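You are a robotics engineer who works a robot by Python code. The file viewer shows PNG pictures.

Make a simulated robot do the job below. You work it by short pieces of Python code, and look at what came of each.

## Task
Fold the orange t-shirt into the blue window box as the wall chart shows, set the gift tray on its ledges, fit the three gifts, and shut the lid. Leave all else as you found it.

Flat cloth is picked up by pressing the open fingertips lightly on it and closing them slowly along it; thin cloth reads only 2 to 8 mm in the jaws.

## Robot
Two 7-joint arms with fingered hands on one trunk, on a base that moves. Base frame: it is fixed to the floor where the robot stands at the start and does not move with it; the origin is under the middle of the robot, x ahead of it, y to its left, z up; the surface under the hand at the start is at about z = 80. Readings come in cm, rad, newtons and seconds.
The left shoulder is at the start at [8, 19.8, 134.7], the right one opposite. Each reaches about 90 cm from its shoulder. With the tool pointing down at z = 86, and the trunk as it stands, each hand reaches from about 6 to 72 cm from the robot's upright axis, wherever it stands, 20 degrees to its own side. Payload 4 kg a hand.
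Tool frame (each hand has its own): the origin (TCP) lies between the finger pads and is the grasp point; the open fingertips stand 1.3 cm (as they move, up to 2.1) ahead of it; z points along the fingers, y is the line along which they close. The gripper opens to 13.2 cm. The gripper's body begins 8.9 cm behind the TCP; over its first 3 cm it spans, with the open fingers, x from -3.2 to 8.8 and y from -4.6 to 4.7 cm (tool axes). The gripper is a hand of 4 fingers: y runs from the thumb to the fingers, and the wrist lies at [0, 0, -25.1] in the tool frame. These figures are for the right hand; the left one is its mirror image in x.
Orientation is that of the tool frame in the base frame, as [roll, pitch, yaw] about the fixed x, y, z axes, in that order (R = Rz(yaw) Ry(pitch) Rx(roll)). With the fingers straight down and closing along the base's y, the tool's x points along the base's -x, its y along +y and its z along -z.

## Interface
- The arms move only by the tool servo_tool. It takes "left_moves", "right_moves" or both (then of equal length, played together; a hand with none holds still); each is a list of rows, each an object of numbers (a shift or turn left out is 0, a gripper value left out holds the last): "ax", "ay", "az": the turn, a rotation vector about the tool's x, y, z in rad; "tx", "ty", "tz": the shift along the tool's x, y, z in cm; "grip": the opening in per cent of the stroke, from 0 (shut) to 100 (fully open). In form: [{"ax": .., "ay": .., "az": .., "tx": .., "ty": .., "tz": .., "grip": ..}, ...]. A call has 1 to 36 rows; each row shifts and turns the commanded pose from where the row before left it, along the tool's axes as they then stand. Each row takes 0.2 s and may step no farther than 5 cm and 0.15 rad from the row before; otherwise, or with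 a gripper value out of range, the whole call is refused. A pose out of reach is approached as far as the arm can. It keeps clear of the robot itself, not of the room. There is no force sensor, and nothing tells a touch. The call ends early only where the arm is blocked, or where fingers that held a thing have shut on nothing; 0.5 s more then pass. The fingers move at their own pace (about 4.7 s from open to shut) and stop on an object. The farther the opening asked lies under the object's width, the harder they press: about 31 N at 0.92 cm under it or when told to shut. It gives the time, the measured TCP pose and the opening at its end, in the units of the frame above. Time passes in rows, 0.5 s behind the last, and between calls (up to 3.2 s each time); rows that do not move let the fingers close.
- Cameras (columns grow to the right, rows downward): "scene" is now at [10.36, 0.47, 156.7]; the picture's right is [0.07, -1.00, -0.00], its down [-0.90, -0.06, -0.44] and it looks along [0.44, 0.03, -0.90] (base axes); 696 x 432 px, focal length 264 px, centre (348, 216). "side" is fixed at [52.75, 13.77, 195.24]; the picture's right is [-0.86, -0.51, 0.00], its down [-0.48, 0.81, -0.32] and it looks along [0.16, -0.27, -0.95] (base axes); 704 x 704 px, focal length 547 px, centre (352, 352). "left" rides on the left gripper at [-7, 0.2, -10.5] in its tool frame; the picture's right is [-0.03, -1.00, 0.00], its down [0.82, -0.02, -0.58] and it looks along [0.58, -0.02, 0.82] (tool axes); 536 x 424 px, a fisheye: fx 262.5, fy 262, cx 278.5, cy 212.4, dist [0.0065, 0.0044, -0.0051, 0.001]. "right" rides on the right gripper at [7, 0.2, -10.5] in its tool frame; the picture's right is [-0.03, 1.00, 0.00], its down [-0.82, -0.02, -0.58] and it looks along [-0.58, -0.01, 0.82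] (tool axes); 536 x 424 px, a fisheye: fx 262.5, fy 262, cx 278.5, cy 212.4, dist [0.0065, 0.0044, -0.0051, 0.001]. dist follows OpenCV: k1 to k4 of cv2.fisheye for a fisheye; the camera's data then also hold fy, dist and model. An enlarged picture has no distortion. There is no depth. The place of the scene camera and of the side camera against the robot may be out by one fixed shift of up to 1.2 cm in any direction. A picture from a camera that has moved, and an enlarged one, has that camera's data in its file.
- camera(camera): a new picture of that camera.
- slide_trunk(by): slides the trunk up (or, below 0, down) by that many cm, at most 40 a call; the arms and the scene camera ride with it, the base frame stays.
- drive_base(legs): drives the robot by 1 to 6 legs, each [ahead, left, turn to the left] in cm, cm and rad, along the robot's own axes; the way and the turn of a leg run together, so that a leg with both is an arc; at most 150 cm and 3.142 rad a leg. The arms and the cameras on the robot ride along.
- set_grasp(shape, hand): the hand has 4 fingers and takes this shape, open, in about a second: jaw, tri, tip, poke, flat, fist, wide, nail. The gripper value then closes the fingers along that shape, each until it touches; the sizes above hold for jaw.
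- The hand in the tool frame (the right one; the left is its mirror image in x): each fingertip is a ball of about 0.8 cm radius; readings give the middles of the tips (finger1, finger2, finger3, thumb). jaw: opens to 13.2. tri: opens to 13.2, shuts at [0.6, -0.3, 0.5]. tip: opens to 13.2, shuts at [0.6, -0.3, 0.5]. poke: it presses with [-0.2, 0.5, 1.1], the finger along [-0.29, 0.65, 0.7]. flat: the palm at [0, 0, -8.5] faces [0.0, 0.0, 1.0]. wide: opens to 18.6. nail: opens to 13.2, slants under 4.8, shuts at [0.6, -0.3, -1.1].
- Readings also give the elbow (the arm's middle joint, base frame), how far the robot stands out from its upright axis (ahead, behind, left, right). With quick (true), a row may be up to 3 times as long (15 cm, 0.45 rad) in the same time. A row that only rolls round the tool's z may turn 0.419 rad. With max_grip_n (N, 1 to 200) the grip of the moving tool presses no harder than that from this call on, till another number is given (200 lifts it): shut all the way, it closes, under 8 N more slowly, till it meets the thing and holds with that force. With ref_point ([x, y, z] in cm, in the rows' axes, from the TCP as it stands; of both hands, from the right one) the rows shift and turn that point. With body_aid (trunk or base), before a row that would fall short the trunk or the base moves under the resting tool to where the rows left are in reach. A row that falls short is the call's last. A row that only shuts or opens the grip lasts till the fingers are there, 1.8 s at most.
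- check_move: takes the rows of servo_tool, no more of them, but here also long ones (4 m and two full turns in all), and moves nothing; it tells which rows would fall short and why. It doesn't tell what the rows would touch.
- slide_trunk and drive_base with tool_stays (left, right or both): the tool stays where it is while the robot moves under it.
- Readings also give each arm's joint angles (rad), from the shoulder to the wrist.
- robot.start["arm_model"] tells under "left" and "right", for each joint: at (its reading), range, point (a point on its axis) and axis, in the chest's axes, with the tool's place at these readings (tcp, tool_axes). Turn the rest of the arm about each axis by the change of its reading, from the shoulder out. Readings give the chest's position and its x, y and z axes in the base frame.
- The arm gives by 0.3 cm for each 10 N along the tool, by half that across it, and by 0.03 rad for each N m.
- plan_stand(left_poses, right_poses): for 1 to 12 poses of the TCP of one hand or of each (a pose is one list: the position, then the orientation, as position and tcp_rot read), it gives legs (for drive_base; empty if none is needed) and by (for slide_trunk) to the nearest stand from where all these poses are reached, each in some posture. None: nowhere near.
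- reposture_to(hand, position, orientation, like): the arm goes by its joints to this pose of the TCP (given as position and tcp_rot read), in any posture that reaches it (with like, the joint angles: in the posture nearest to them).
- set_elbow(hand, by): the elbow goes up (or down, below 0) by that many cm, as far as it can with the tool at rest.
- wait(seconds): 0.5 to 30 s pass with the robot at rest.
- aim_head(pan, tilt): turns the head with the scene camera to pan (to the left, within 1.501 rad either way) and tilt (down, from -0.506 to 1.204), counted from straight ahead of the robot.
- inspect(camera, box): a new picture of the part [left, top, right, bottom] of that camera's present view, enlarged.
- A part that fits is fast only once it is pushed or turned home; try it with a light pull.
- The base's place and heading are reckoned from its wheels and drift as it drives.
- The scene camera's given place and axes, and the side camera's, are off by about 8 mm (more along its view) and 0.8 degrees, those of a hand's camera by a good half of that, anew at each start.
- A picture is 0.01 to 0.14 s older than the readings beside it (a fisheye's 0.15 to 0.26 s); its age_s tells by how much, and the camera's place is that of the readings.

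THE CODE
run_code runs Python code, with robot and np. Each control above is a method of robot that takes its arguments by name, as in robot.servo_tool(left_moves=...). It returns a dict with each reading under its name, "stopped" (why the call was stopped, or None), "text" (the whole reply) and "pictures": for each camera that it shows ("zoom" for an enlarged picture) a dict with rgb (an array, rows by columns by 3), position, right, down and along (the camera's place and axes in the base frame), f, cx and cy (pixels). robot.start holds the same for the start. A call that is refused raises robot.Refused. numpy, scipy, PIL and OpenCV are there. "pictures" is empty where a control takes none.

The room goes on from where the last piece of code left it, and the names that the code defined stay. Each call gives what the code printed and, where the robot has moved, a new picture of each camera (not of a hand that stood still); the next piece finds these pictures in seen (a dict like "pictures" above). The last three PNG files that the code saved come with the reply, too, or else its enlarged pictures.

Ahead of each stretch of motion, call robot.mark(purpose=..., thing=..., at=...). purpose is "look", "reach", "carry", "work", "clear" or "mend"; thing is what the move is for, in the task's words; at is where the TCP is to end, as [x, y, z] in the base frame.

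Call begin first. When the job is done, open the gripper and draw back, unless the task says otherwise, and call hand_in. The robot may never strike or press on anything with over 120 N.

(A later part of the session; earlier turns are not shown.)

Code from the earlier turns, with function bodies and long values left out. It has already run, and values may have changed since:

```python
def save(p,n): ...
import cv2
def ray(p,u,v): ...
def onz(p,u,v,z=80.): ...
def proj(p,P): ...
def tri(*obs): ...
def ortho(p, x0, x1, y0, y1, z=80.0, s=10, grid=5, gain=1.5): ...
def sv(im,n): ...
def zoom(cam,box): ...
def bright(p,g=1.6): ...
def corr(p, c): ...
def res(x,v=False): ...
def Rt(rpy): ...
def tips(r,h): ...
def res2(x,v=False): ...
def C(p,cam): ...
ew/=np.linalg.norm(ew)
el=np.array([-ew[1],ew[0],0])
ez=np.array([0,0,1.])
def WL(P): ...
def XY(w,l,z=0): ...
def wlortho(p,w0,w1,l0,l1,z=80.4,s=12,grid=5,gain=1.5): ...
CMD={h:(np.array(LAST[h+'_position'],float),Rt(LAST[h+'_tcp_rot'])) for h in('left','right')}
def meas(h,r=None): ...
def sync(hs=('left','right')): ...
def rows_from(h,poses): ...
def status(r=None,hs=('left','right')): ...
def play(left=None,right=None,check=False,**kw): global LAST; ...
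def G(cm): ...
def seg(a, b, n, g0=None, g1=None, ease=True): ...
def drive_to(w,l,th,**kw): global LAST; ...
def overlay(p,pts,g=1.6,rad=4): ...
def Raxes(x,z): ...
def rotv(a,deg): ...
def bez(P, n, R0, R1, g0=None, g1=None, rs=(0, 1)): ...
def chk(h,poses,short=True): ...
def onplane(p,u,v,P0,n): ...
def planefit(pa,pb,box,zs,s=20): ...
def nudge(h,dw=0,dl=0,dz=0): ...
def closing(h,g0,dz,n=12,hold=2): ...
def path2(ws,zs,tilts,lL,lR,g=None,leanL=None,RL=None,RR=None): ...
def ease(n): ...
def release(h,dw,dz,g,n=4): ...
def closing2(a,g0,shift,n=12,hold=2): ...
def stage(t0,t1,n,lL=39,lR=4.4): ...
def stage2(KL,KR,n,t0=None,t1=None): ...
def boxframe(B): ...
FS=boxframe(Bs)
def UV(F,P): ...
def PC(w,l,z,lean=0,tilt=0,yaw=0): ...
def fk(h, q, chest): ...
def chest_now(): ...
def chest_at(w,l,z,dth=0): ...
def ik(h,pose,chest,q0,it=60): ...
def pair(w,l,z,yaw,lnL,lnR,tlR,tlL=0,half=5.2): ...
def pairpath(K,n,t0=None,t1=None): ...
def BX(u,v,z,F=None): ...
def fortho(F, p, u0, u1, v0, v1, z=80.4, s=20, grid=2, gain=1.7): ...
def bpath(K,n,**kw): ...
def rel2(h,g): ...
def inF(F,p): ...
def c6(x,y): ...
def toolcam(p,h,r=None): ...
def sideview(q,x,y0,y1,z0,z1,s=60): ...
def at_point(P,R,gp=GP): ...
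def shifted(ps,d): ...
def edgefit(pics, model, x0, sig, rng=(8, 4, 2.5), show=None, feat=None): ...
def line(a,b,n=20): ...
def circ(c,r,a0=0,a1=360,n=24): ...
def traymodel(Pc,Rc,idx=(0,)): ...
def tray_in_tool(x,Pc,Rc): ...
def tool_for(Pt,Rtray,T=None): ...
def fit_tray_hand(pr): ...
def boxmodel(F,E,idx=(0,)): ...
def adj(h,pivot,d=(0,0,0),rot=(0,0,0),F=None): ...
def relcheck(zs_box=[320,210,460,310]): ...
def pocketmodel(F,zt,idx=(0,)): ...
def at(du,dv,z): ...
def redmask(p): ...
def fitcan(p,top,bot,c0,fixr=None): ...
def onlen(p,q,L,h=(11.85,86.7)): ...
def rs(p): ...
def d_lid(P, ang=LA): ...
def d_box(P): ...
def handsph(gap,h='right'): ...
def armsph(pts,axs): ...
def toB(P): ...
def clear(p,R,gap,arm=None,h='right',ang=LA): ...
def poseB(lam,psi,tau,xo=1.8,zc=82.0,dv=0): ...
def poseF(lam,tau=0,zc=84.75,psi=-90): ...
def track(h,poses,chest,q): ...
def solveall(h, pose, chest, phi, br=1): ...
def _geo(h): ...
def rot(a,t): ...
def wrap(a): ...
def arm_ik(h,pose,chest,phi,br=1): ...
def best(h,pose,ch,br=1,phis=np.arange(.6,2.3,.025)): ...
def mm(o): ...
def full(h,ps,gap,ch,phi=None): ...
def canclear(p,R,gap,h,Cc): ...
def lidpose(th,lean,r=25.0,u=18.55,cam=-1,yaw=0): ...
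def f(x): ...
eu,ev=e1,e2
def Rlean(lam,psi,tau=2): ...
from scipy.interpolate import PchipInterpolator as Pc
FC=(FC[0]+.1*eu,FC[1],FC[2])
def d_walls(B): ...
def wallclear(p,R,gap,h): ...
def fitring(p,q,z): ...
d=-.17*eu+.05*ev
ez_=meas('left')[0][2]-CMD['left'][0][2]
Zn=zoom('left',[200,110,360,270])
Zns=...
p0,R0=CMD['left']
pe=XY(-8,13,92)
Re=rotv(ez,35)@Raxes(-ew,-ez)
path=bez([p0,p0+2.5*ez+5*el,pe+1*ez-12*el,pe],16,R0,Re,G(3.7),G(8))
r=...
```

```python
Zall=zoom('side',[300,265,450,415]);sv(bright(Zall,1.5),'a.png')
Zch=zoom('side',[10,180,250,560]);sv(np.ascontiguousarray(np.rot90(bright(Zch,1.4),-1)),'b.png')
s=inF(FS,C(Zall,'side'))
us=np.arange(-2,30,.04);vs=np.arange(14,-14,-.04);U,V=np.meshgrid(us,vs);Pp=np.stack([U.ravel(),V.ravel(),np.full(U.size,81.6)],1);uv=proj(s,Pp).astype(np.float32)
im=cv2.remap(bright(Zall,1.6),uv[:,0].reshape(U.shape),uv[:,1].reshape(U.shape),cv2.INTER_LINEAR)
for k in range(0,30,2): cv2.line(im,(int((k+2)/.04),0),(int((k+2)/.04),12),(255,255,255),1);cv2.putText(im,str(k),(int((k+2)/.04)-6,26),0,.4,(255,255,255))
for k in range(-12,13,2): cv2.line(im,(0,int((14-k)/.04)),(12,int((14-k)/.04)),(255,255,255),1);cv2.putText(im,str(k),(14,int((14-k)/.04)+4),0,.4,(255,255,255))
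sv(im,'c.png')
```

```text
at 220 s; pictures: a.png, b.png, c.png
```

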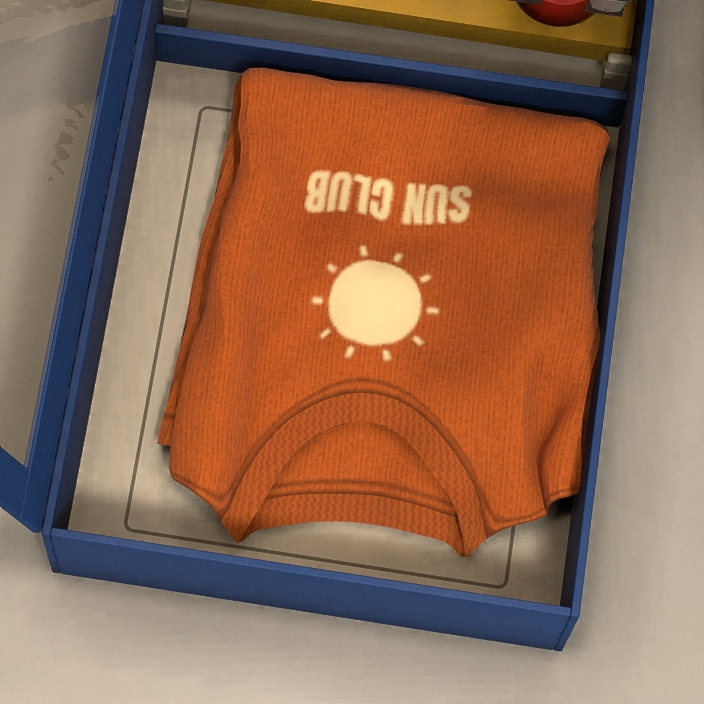

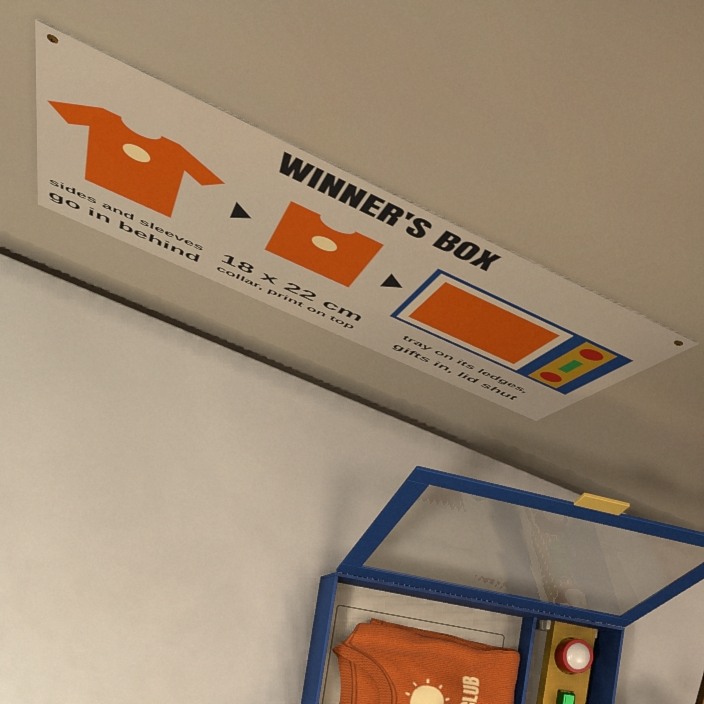

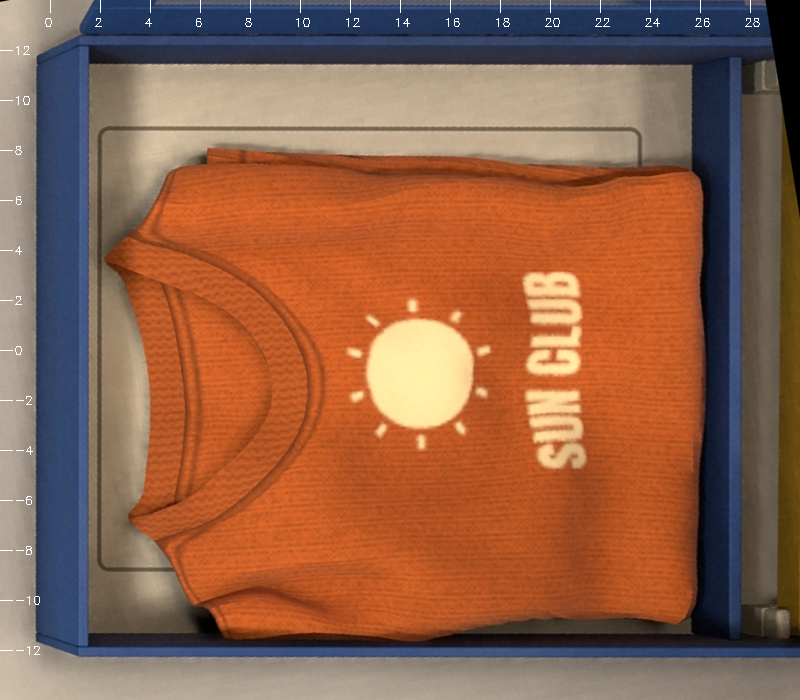

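```python
robot.mark(purpose='reach',thing='lid',at=[float(x) for x in CMD['right'][0]+16*ez])
r=robot.slide_trunk(by=16);LAST=r;sync();status()
Zt=zoom('scene',[330,25,420,85]);sv(bright(Zt,1.8),'a.png')
Zts=zoom('side',[245,205,305,265]);sv(bright(Zts,1.5),'b.png')
```

```text
t 222.8 stopped None chest z 139.48
left wlz [ -2.48 -34.03 105.85] err [0. 0. 0.] rot err [0. 0. 0.] gap 3.69 tipz [105.4  105.37 105.31 105.32] q [-0.735, 0.546, 0.895, 0.398, 2.279, 2.33, -1.539]
right wlz [  7.2  -57.06 114.83] err [0. 0. 0.] rot err [0. 0. 0.] gap 4.08 tipz [113.29 113.29 115.35 115.48] q [0.401, 0.267, 0.92, 1.129, 2.18, 2.508, -1.044]
at 223 s; pictures: scene, right, left, side, a.png, b.png
```

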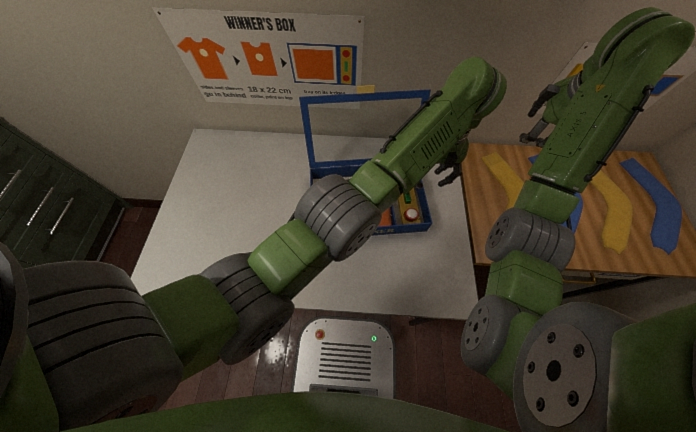

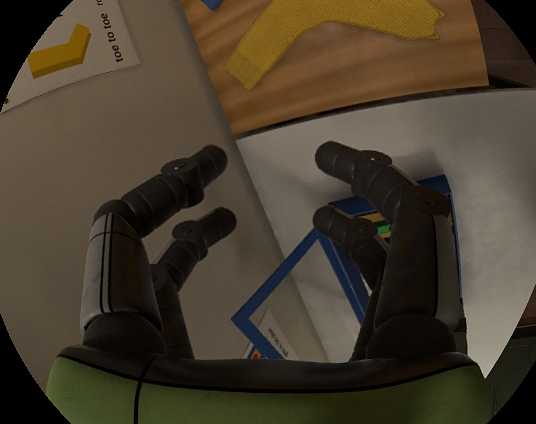

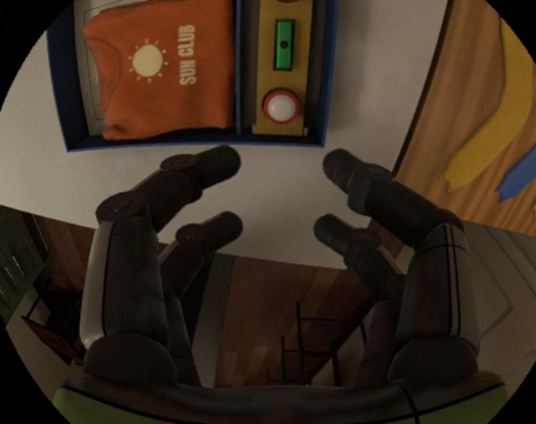

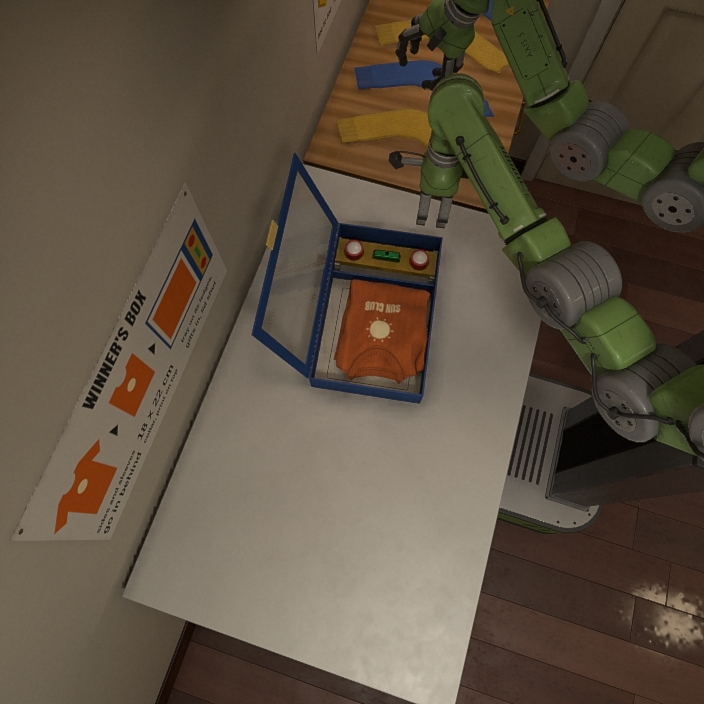

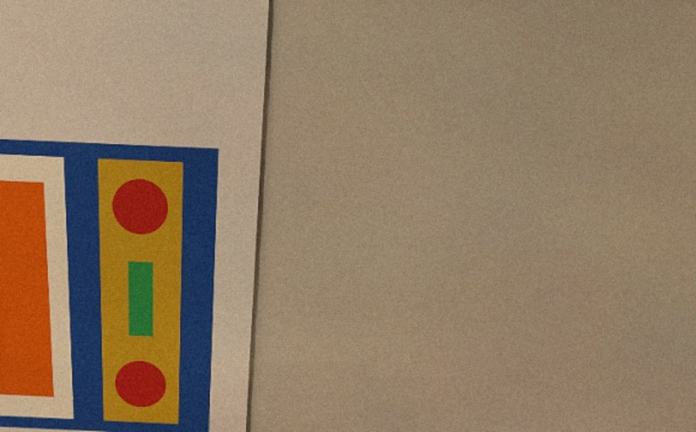

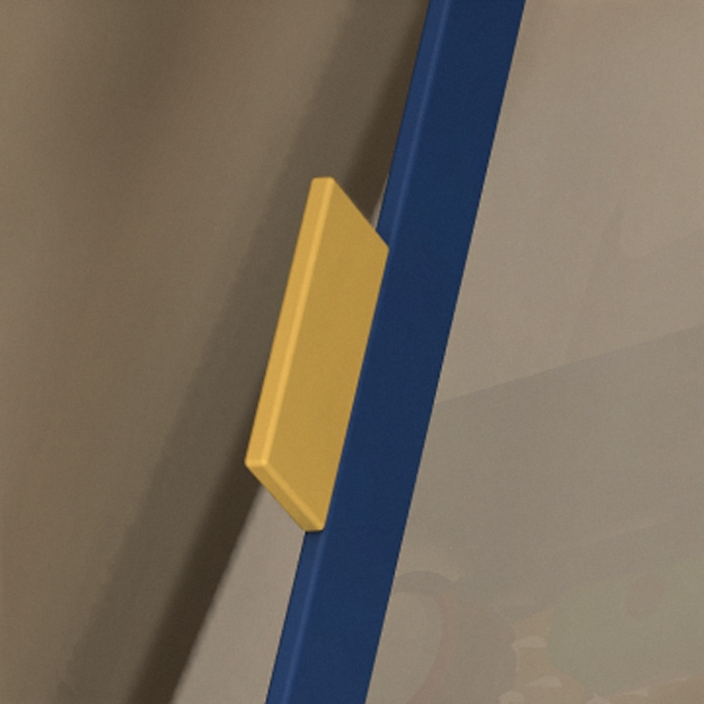

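```python
def lidpose(th,lean,rc,n=0.15,u=18.5,yaw=0):
    t=np.radians(th);er=-np.cos(t)*ev+np.sin(t)*ez;en=np.sin(t)*ev+np.cos(t)*ez
    Pq=BX(u,11.85,86.7)+rc*er+n*en;R=rotv(ez,yaw)@rotv(eu,lean)@Raxes(eu,-ez);return Pq-.4*R[:,2],R
ch=chest_now();TH0=109.7
leanf=Pc([0,20,50,90,110],[52,48,38,28,25]);rcf=Pc([0,6,16,50,85,110],[24.1,24.05,23.6,23.6,23.8,23.8])
pl,Rl=CMD['left'];pe=XY(-1,15,101);Re=rotv(ez,20)@rotv(el,-12)@Raxes(-ew,-ez)
Lp=bez([pl,pl+8*el,pe-12*el,pe],16,Rl,Re,G(3.7),G(8))
pr,Rr=CMD['right'];pg,Rg=lidpose(TH0,25,28.0);pq,_=lidpose(TH0,25,23.8)
Rp_=[(pr,Rr,None)]*4+bez([pr,pr+12*el+2*ew,pg+4*eu-2.5*ev+2*ez,pg],17,Rr,Rg,G(4),G(4))
Lp=Lp+[(pe,Re,None)]*(len(Rp_)-len(Lp))
print([round(float(clear(p,R,4)['lid']),1) for p,R,_ in Rp_]);print([round(float(clear(p,R,8,h='left')['lid']),1) for p,R,_ in Lp])
r=play(left=Lp,right=Rp_,check=True)
for th in(110,90,70,50,30,15,6,0):
    ps=lidpose(th,float(leanf(th)),float(rcf(th)));S=handsph(1.8);B=toB(ps[0]+S[:,:3]@ps[1].T);t=np.radians(th)
    rr=-(B[:,1]-11.85)*np.cos(t)+(B[:,2]-86.7)*np.sin(t);nn=(B[:,1]-11.85)*np.sin(t)+(B[:,2]-86.7)*np.cos(t)
    d=np.hypot(np.maximum(rr-25.75,0),np.maximum(np.maximum(nn-.3,-nn),0))-S[:,3]
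    print(th,'tips r',rr[[0,12]],'clear back/front',d[nn>.15].min().round(2),d[nn<.15].min().round(2),'box',round(float((d_box(B)-S[:,3]).min()),2),mm(best('right',ps,ch)))
```

```text
[25.4, 25.4, 25.4, 25.4, 24.2, 22.7, 20.6, 18.3, 15.6, 13.0, 10.7, 9.0, 7.5, 6.3, 5.6, 5.3, 4.2, 3.4, 2.8, 2.4, 2.1]
[19.5, 19.4, 19.2, 18.8, 18.3, 17.7, 17.0, 16.2, 15.4, 14.6, 13.6, 13.2, 13.7, 14.6, 15.4, 16.1, 16.1, 16.1, 16.1, 16.1, 16.1]
every row is in reach
left fingertips at the last pose, as now bent (base frame): [[60.3, 7.4, 100.8], [57.3, 5.5, 100.0], [60.1, 1.1, 100.1], [63.2, 3.0, 100.8]]
right fingertips at the last pose, as now bent (base frame): [[89.9, -23.8, 111.8], [88.5, -20.5, 111.7], [93.3, -18.5, 114.1], [94.7, -21.9, 114.2]]
110 tips r [24.93 22.53] clear back/front 0.2 0.18 box 21.78 (0.38, 1.98)
90 tips r [24.51 22.91] clear back/front 0.6 0.5 box 22.16 (0.58, 2.25)
70 tips r [23.99 23.26] clear back/front 0.73 0.69 box 20.59 (0.57, 2.28)
50 tips r [23.44 23.56] clear back/front 0.75 0.75 box 16.3 (0.55, 2.28)
30 tips r [23.06 23.94] clear back/front 0.67 0.72 box 9.91 (0.42, 2.0)
15 tips r [22.78 24.26] clear back/front 0.54 0.62 box 4.15 (0.41, 1.75)
6 tips r [23.04 24.89] clear back/front 0.42 0.53 box 0.95 (0.46, 1.58)
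0 tips r [22.97 25.07] clear back/front 0.33 0.42 box 0.52 (0.5, 1.5)
at 223 s; pictures: scene, side
```

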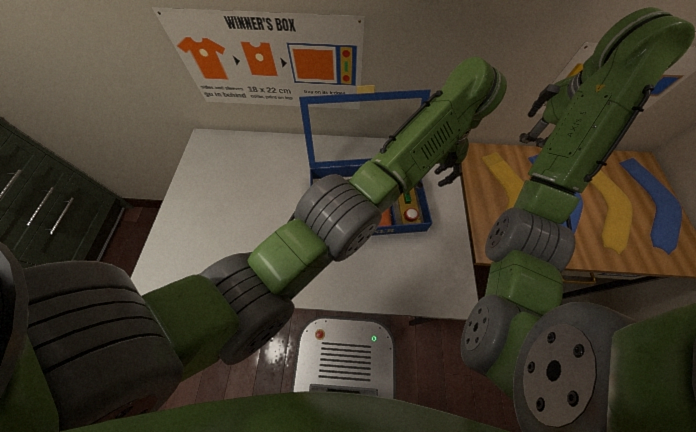

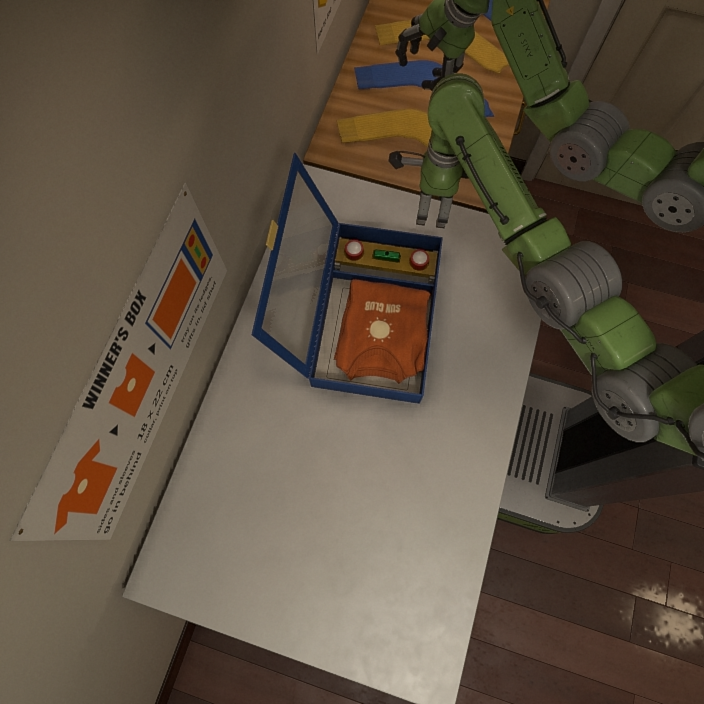

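```python
robot.mark(purpose='reach',thing='lid',at=[float(x) for x in pq])
r=play(left=Lp,right=Rp_);status()
Zt=zoom('right',[170,110,390,330]);c=inF(FC,C(Zt,'right'))
t=np.radians(TH0);Pt=np.array([[u,11.85-rr*np.cos(t)+nn*np.sin(t),86.7+rr*np.sin(t)+nn*np.cos(t)] for u in(16.0,21.05) for rr in(23.65,25.75) for nn in(0,.3)])
sv(overlay(c,Pt,2.2,3),'a.png')
Zts=zoom('side',[225,175,325,275]);sv(bright(Zts,1.5),'b.png')
```

```text
t 228.2 stopped None chest z 139.48
left wlz [ -0.81  14.97 100.9 ] err [ 0.19 -0.03 -0.1 ] rot err [-0.26 -0.28 -0.19] gap 7.9 tipz [100.72 100.04 100.05 100.79] q [0.243, -0.415, 1.429, 0.916, 2.395, 2.124, -2.196]
right wlz [ 23.92 -16.83 113.47] err [-0.03  0.04  0.1 ] rot err [-0.2   0.03 -0.07] gap 4.08 tipz [111.81 111.79 114.13 114.28] q [-0.291, 0.937, 0.305, 0.74, 2.48, 1.88, -0.475]
at 228 s; pictures: scene, right, left, side, a.png, b.png
```

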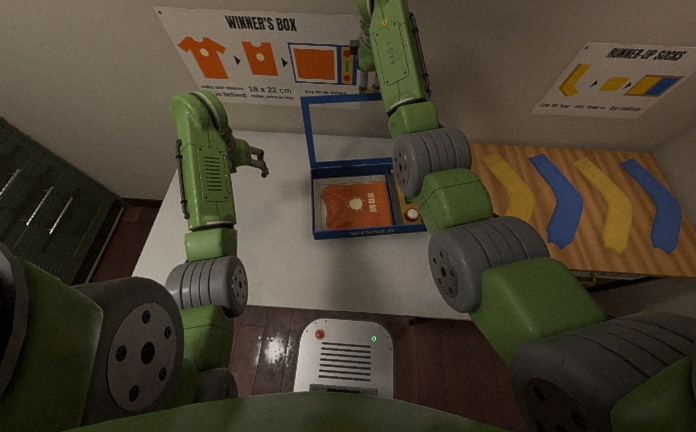

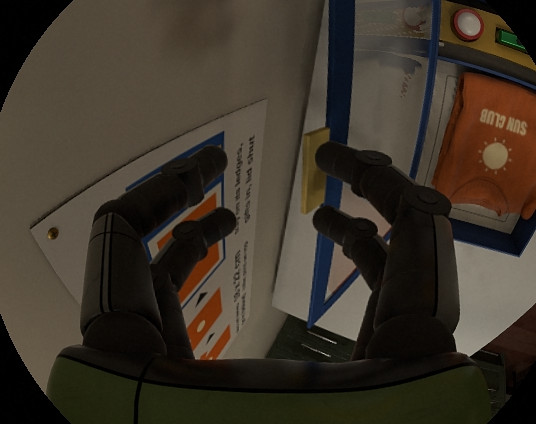

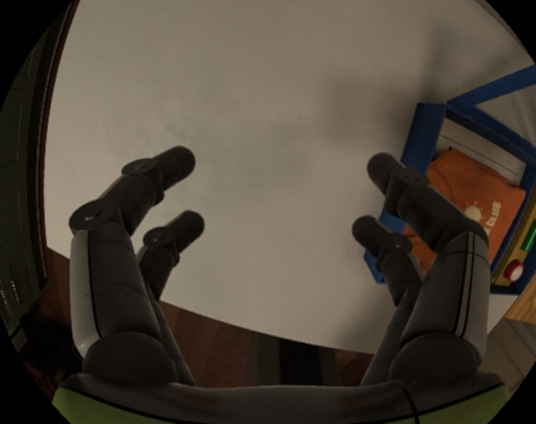

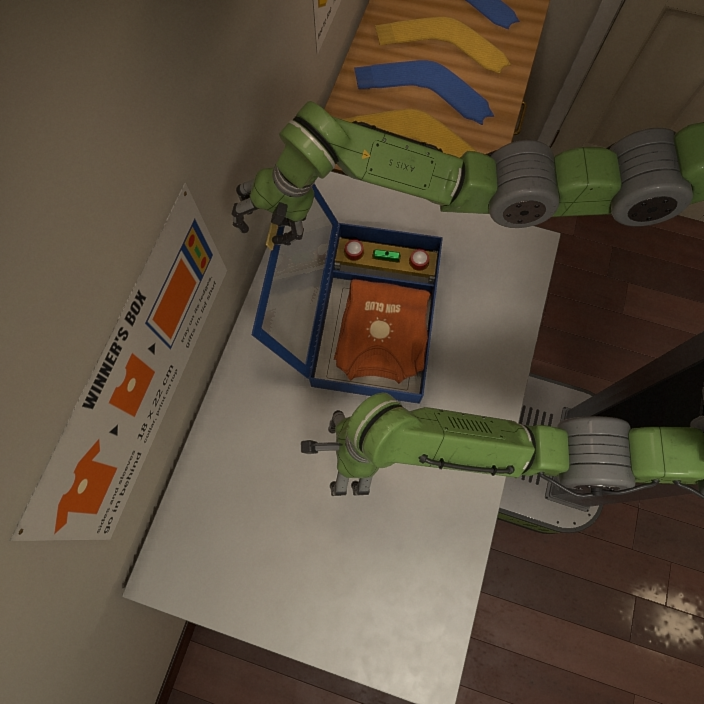

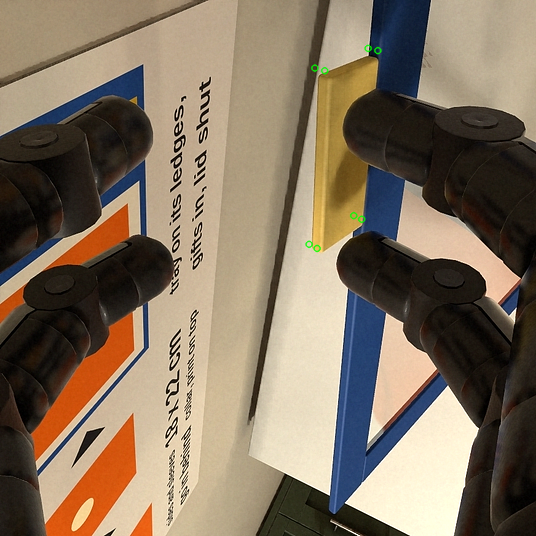

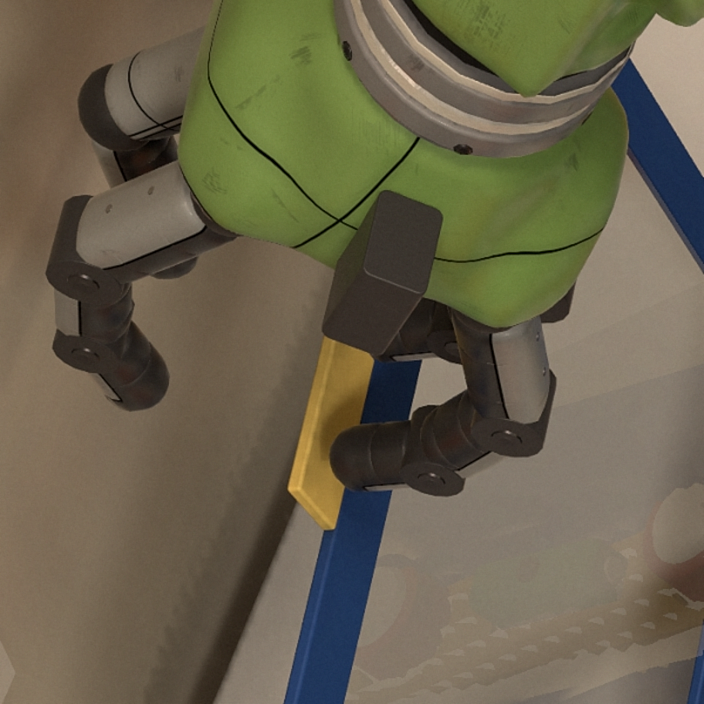

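```python
def LP(th,rc=None,n=.1,g=None):
    p,R=lidpose(th,float(leanf(th)),float(rcf(th)) if rc is None else rc,n=n,u=18.35);return (p,R,g)
Zbox0=zoom('side',[295,215,485,405])
path=[LP(TH0,rc,g=G(g)) for rc,g in((27.4,3.8),(26.3,3.4),(25.1,3.0),(24.2,2.5),(23.8,2.1),(23.8,1.8))]
sw=[LP(th,g=G(1.8)) for th in(109,107.5,105.3,103)]
r=play(right=path+sw+[LP(th) for th in np.arange(97,-1,-8.)]+[LP(0)],check=True)
if 'every row' in r['text']:
    robot.mark(purpose='reach',thing='lid',at=[float(x) for x in path[-1][0]]);r=play(right=path,max_grip_n=5)
    robot.mark(purpose='work',thing='lid',at=[float(x) for x in LP(0)[0]]);r=play(right=sw);status(hs=('right',));print(r['right_fingertips'])
    Zt=zoom('right',[170,110,390,330]);sv(bright(Zt,2.2),'a.png')
    Zbox1=zoom('side',[295,215,485,405]);sv(np.clip(128+2*(Zbox1['rgb'].astype(int)-Zbox0['rgb']),0,255).astype(np.uint8),'b.png')
```

```text
every row is in reach
right fingertips at the last pose, as now bent (base frame): [[59.4, -35.8, 84.5], [58.0, -32.5, 84.4], [61.4, -31.1, 88.9], [62.7, -34.5, 89.0]]
t 231.7 stopped None chest z 139.49
right wlz [ 19.75 -17.31 110.3 ] err [-0.09  0.03  0.07] rot err [-0.3  -0.34 -0.19] gap 1.89 tipz [109.13 109.07 110.55 110.67] q [-0.307, 0.66, 0.44, 0.963, 2.424, 1.965, -0.51]
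[[1.79, 1.68, 0.49], [-1.7, 1.68, 0.53], [-1.82, -1.64, 0.51], [1.9, -1.79, 0.48]]
at 232 s; pictures: scene, right, side, a.png, b.png
```

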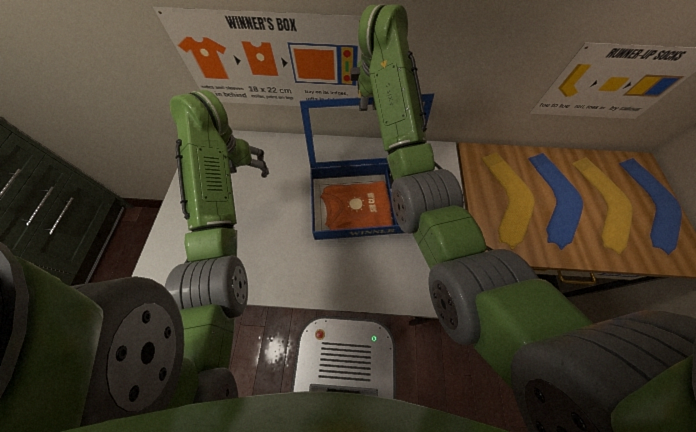

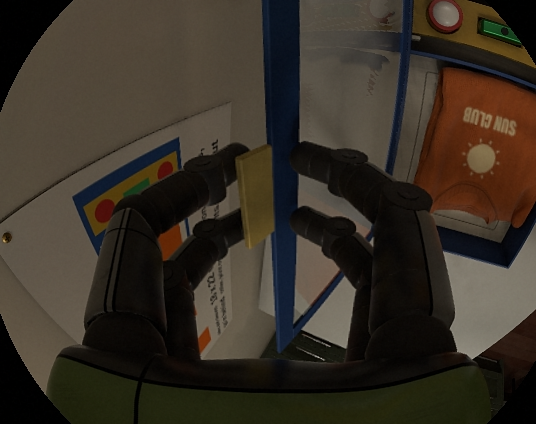

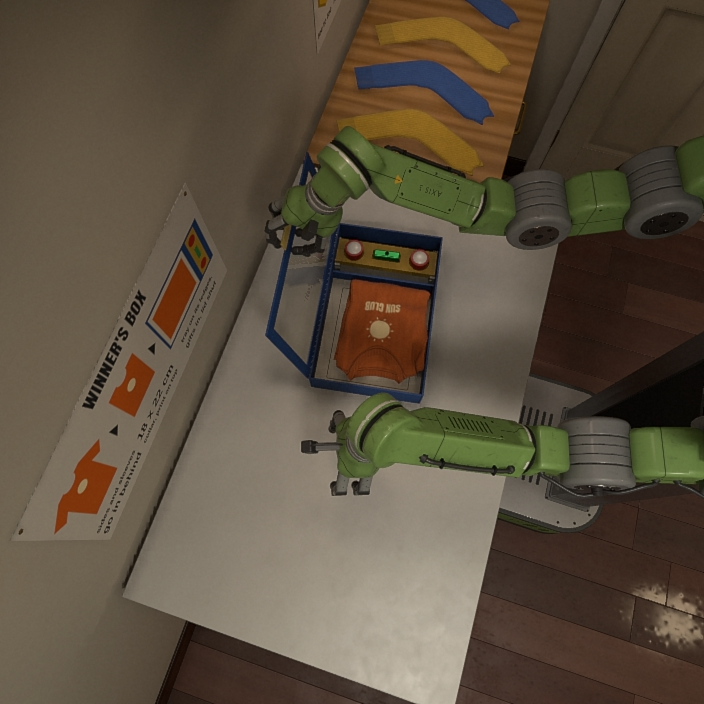

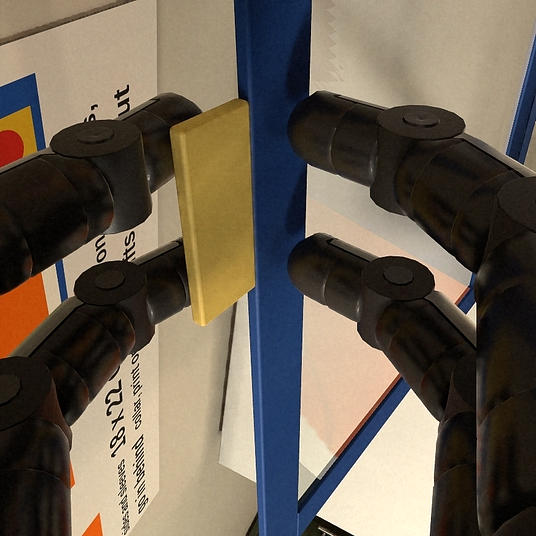

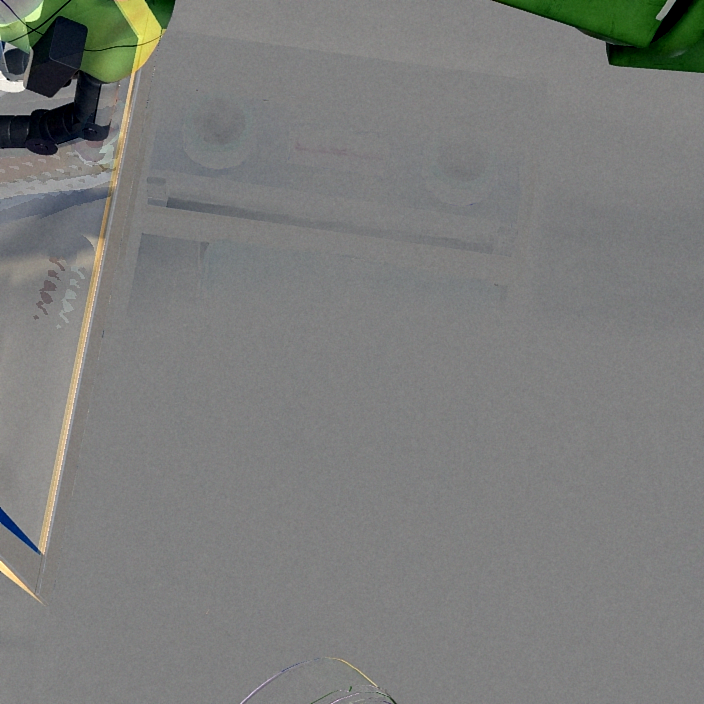

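```python
ths=[101,97.5,93,88,82.5,76.5,70,63.5,57,50.5,44,38,32,26.5,21.5,17,13.5,11,9.5,9]
path=[LP(th) for th in ths]
r=play(right=path);status(hs=('right',));print(r['right_fingertips'],WL(r['right_elbow']));print([UV(FC,t) for t in tips(r,'right')])
Zt=zoom('right',[170,90,390,310]);sv(bright(Zt,2.2),'a.png')
Zbox1=zoom('side',[295,215,485,405]);sv(bright(Zbox1,1.5),'b.png')
```

```text
t 236.9 stopped None chest z 139.48
right wlz [ -9.03 -21.67  90.76] err [ 0.01  0.06 -0.04] rot err [-0.45  0.06  0.04] gap 1.89 tipz [89.17 89.12 91.68 91.84] q [-0.599, -0.555, 0.211, 1.99, 2.417, 1.019, 0.319]
[[1.79, 1.68, 0.49], [-1.7, 1.68, 0.53], [-1.82, -1.64, 0.51], [1.9, -1.79, 0.48]] [-53.71 -41.7  108.2 ]
[array([ 20.09, -12.76,  89.17]), array([ 16.6 , -12.74,  89.12]), array([ 16.46, -10.63,  91.68]), array([ 20.18, -10.55,  91.84])]
at 237 s; pictures: scene, right, side, a.png, b.png
```

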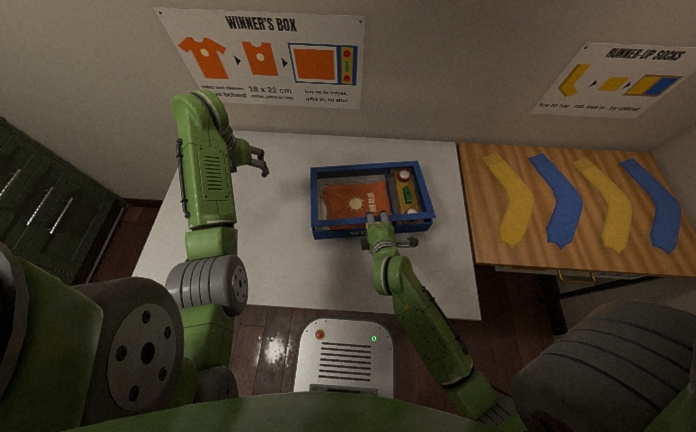

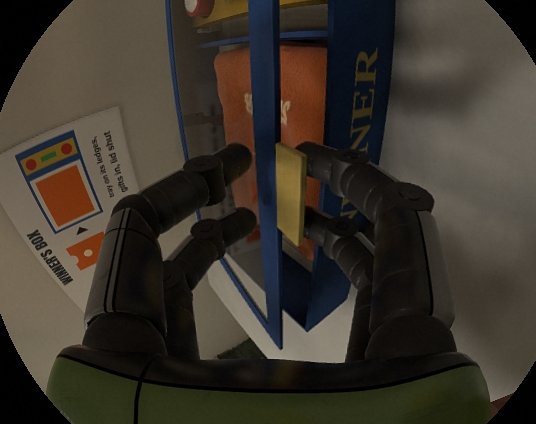

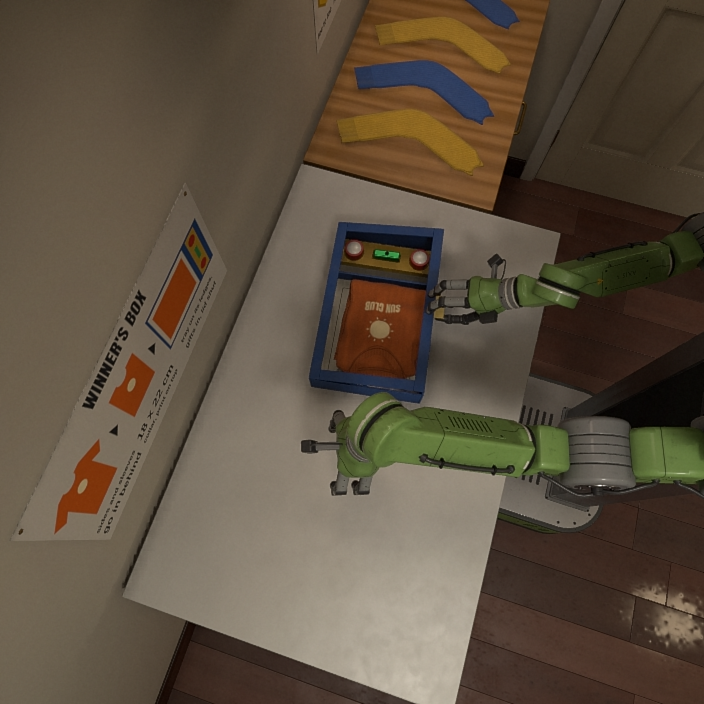

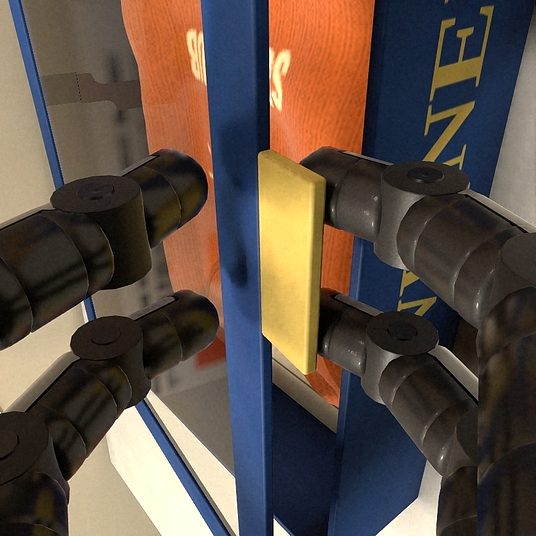

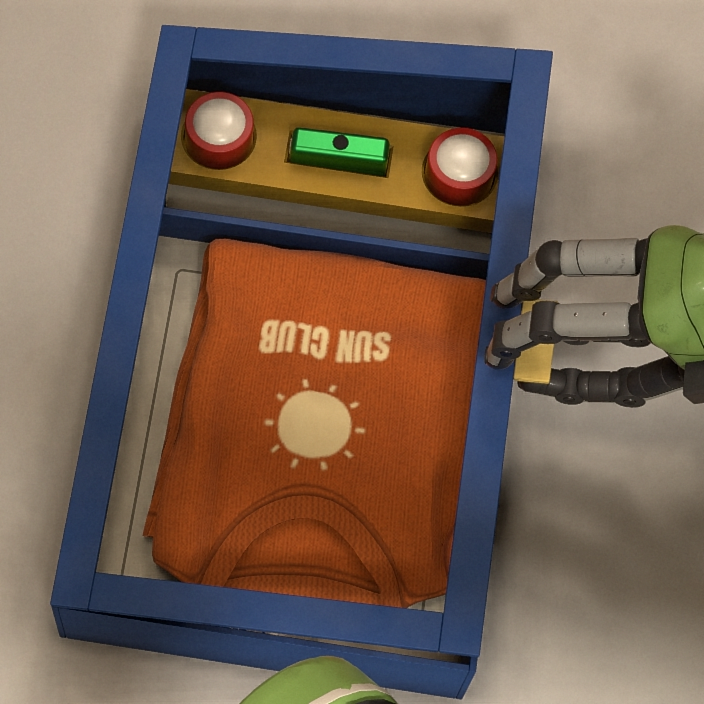

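```python
path=[LP(th) for th in(8,6.2,4.3,2.7,1.4,.5,0)]
p1,R1,_=path[-1];path+=[(p1-.3*ez,R1,None),(p1-.55*ez,R1,None)]
r=play(right=path);status(hs=('right',));print(r['right_fingertips']);print([UV(FC,t) for t in tips(r,'right')])
Zt=zoom('right',[170,90,390,310]);sv(bright(Zt,2.2),'a.png')
Zl=zoom('right',[230,270,340,380]);sv(bright(Zl,2.4),'c.png')
Zbox1=zoom('side',[295,215,485,405]);sv(bright(Zbox1,1.5),'b.png')
```

```text
t 238.9 stopped None chest z 139.49
right wlz [ -9.54 -21.72  86.63] err [-0.03  0.08  0.13] rot err [-0.13 -0.3   0.04] gap 1.92 tipz [85.01 84.97 87.74 87.76] q [-0.621, -0.522, 0.129, 1.885, 2.349, 0.838, 0.529]
[[1.79, 1.68, 0.49], [-1.7, 1.68, 0.53], [-1.76, -1.8, 0.5], [1.9, -1.79, 0.48]]
[array([ 20.06, -13.23,  85.01]), array([ 16.57, -13.2 ,  84.97]), array([ 16.5 , -11.09,  87.74]), array([ 20.16, -11.11,  87.76])]
at 239 s; pictures: scene, right, side, a.png, c.png, b.png
```

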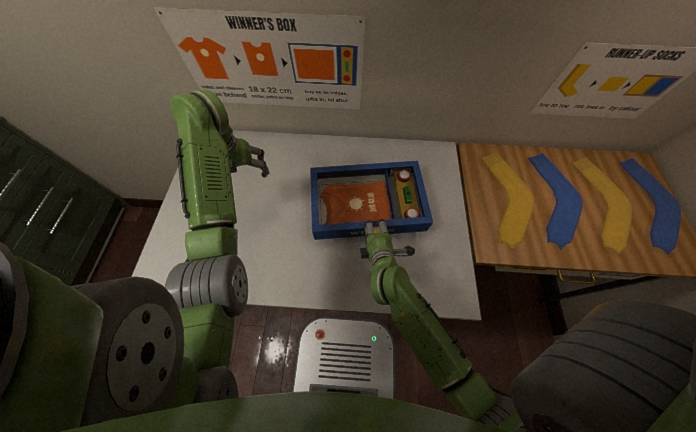

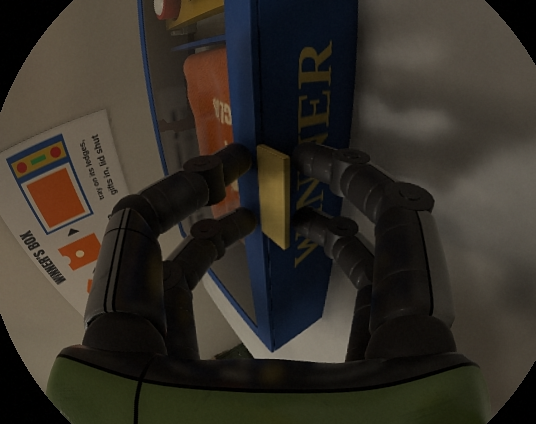

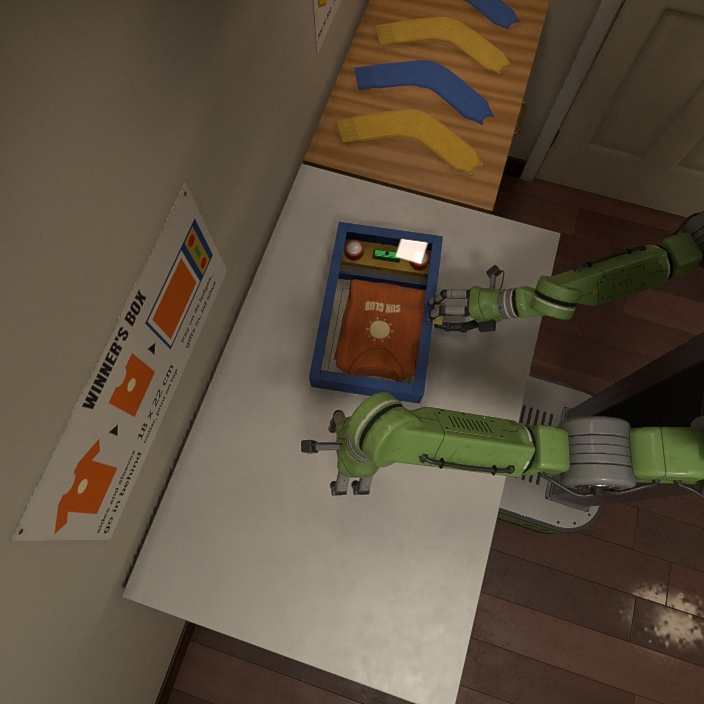

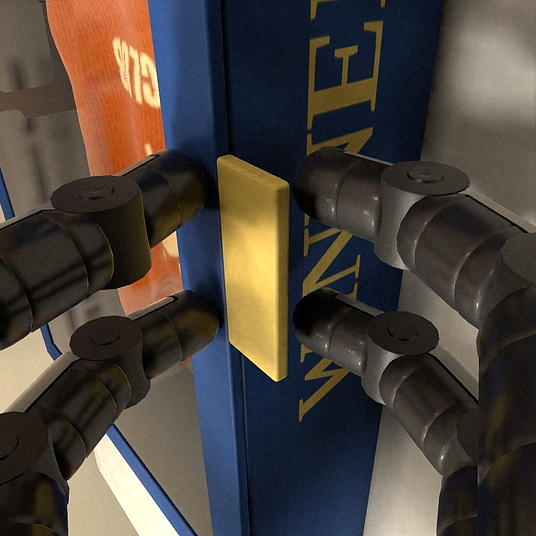

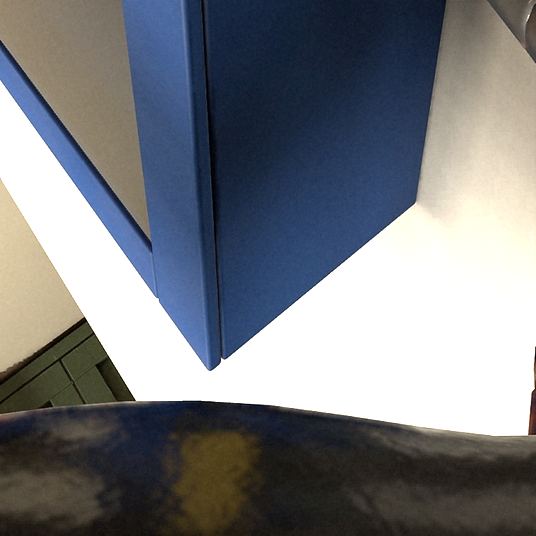

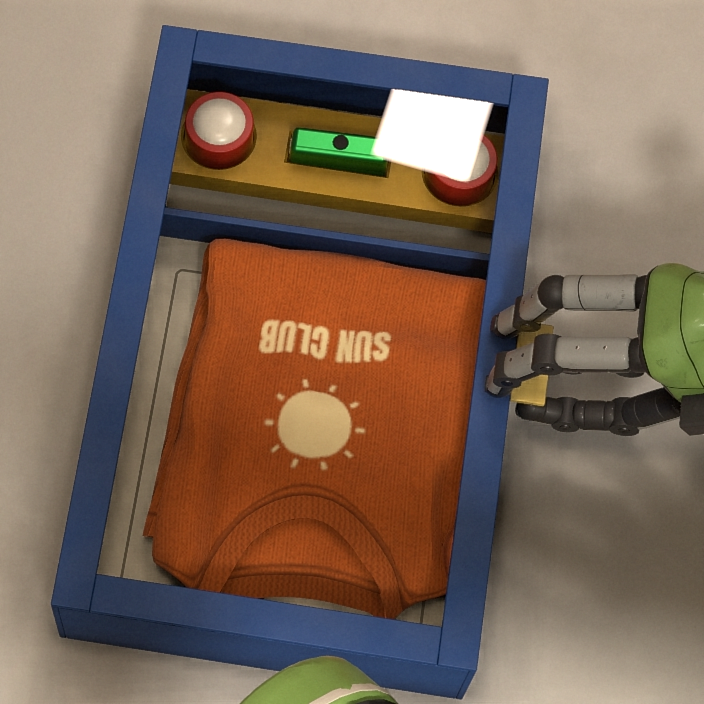

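```python
p0,R0=CMD['right'];pa=p0+.5*ez
path=[(p0+.4*ez,R0,None),(pa-.7*ev,R0,None),(pa-1.8*ev,R0,None),(pa-3*ev+.3*ez,R0,None)]
pb=path[-1][0];pe=XY(-17,-44,101);Re=rotv(ez,-25)@rotv(eu,25)@Raxes(eu,-ez)
path+=bez([pb,pb-3*ev+2*ez,pe+6*el-2*ez,pe],13,R0,Re,G(1.8),G(9))
def tabclear(p,R,g):
    S=handsph(g);B=toB(p+S[:,:3]@R.T);d=np.sqrt(np.maximum(np.abs(B[:,0]-18.4)-2.6,0)**2+np.maximum(np.abs(B[:,1]+12.9)-1.05,0)**2+np.maximum(np.abs(B[:,2]-86.8)-.15,0)**2)-S[:,3]
    return min(d.min(),(d_box(B-[0,0,.3])-S[:,3]).min())
print([round(float(tabclear(p,R,1.85 if g is None else g*.132)),2) for p,R,g in path])
r=play(right=path,check=True)
if 'every row' in r['text']:
    robot.mark(purpose='clear',thing='lid',at=[float(x) for x in pe])
    r=play(right=path);status()
    Zbox2=zoom('side',[295,215,485,405]);sv(bright(Zbox2,1.5),'a.png')
    Zsc=zoom('scene',[295,145,450,250]);sv(bright(Zsc,1.9),'b.png')
    Zl=zoom('left',[340,130,536,326]);sv(bright(Zl,2.2),'c.png')
```

```text
[0.2, 0.3, 0.3, 0.61, 1.13, 1.93, 3.03, 4.41, 6.04, 7.99, 10.36, 12.0, 13.43, 14.56, 15.37, 15.92, 16.31]
right hand would fall short: row 15, 16, 17 (row 15: the arm would meet the robot's body; short by 1.9 cm and 0.052 rad; another posture of the arm reaches the last pose; with body_aid the robot looks for a place from which the rows are in reach)
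right fingertips at the last pose, as now bent (base frame): [[56.2, -58.6, 99.8], [56.4, -55.0, 99.8], [59.6, -55.2, 101.3], [59.3, -58.9, 101.3]]
at 239 s; pictures: scene, side
```

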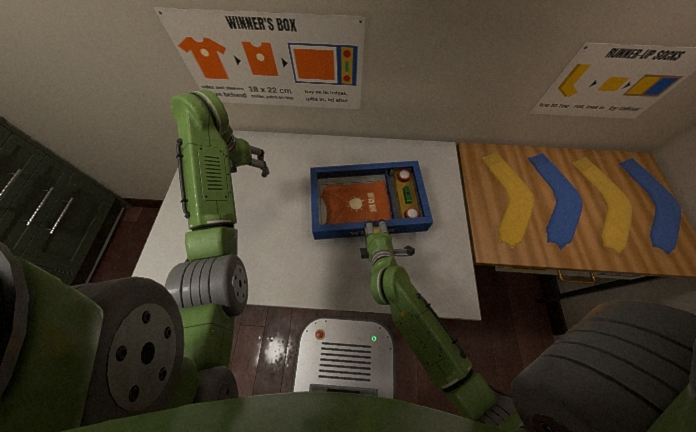

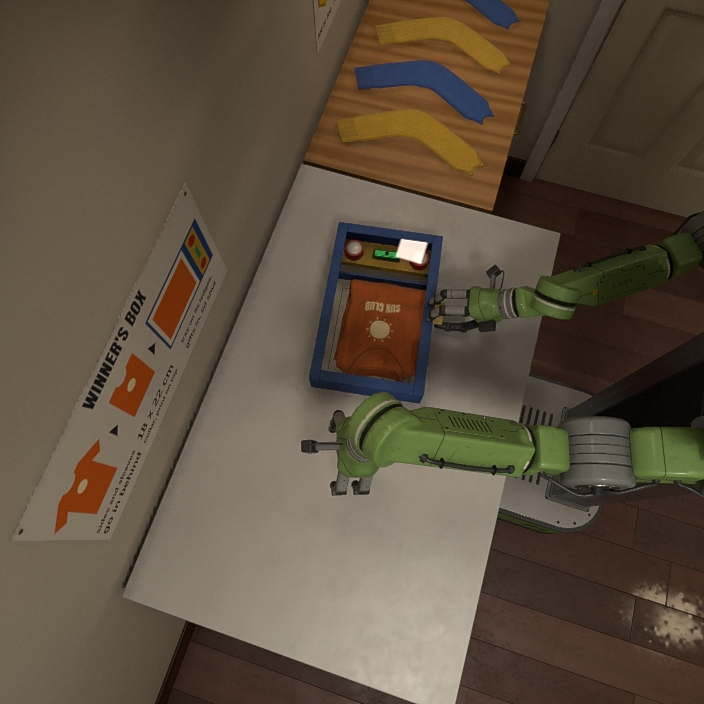

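```python
base4=path[:4];done=False
for (w_,l_,z_,le,yw) in[(-7,-44,104,20,-20),(-9,-30,104,20,-5),(-6,-24,106,20,0)]:
    pe=XY(w_,l_,z_);Re=rotv(ez,yw)@rotv(eu,le)@Raxes(eu,-ez)
    path=base4+bez([pb,pb-2.5*ev+4*ez,pe-3*ez-3*ew+4*el,pe],14,R0,Re,G(1.8),G(10))
    cl=[round(float(tabclear(p,R,1.85 if g is None else g*.132)),2) for p,R,g in path];print(cl)
    r=play(right=path,check=True)
    if 'every row' in r['text'] and min(cl[4:])>.8:
        robot.mark(purpose='clear',thing='lid',at=[float(x) for x in pe])
        r=play(right=path);status();done=True;break
if done:
    Zbox2=zoom('side',[295,215,485,405]);sv(bright(Zbox2,1.5),'a.png')
    Zsc=zoom('scene',[295,145,450,250]);sv(bright(Zsc,1.9),'b.png')
    Zl=zoom('left',[340,130,536,326]);sv(bright(Zl,2.2),'c.png')
```

```text
[0.2, 0.3, 0.3, 0.61, 1.33, 2.29, 3.02, 3.74, 4.7, 6.16, 8.37, 9.81, 11.04, 12.17, 13.16, 13.94, 14.52, 14.91]
every row is in reach
right fingertips at the last pose, as now bent (base frame): [[66.0, -56.5, 102.9], [65.9, -52.9, 102.9], [69.2, -52.8, 104.1], [69.2, -56.5, 104.1]]
t 243.0 stopped None chest z 139.48
left wlz [ -0.82  14.9  100.92] err [ 0.18 -0.1  -0.08] rot err [-0.2  -0.37 -0.19] gap 7.9 tipz [100.74 100.06 100.07 100.81] q [0.241, -0.408, 1.424, 0.911, 2.396, 2.122, -2.196]
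right wlz [ -7.   -43.95 104.01] err [0.   0.05 0.01] rot err [ 0.01 -0.2   0.04] gap 9.71 tipz [101.4  101.59 105.41 105.45] q [0.227, -0.459, 0.942, 1.768, 2.218, 2.436, -0.963]
at 243 s; pictures: scene, right, side, a.png, b.png, c.png
```

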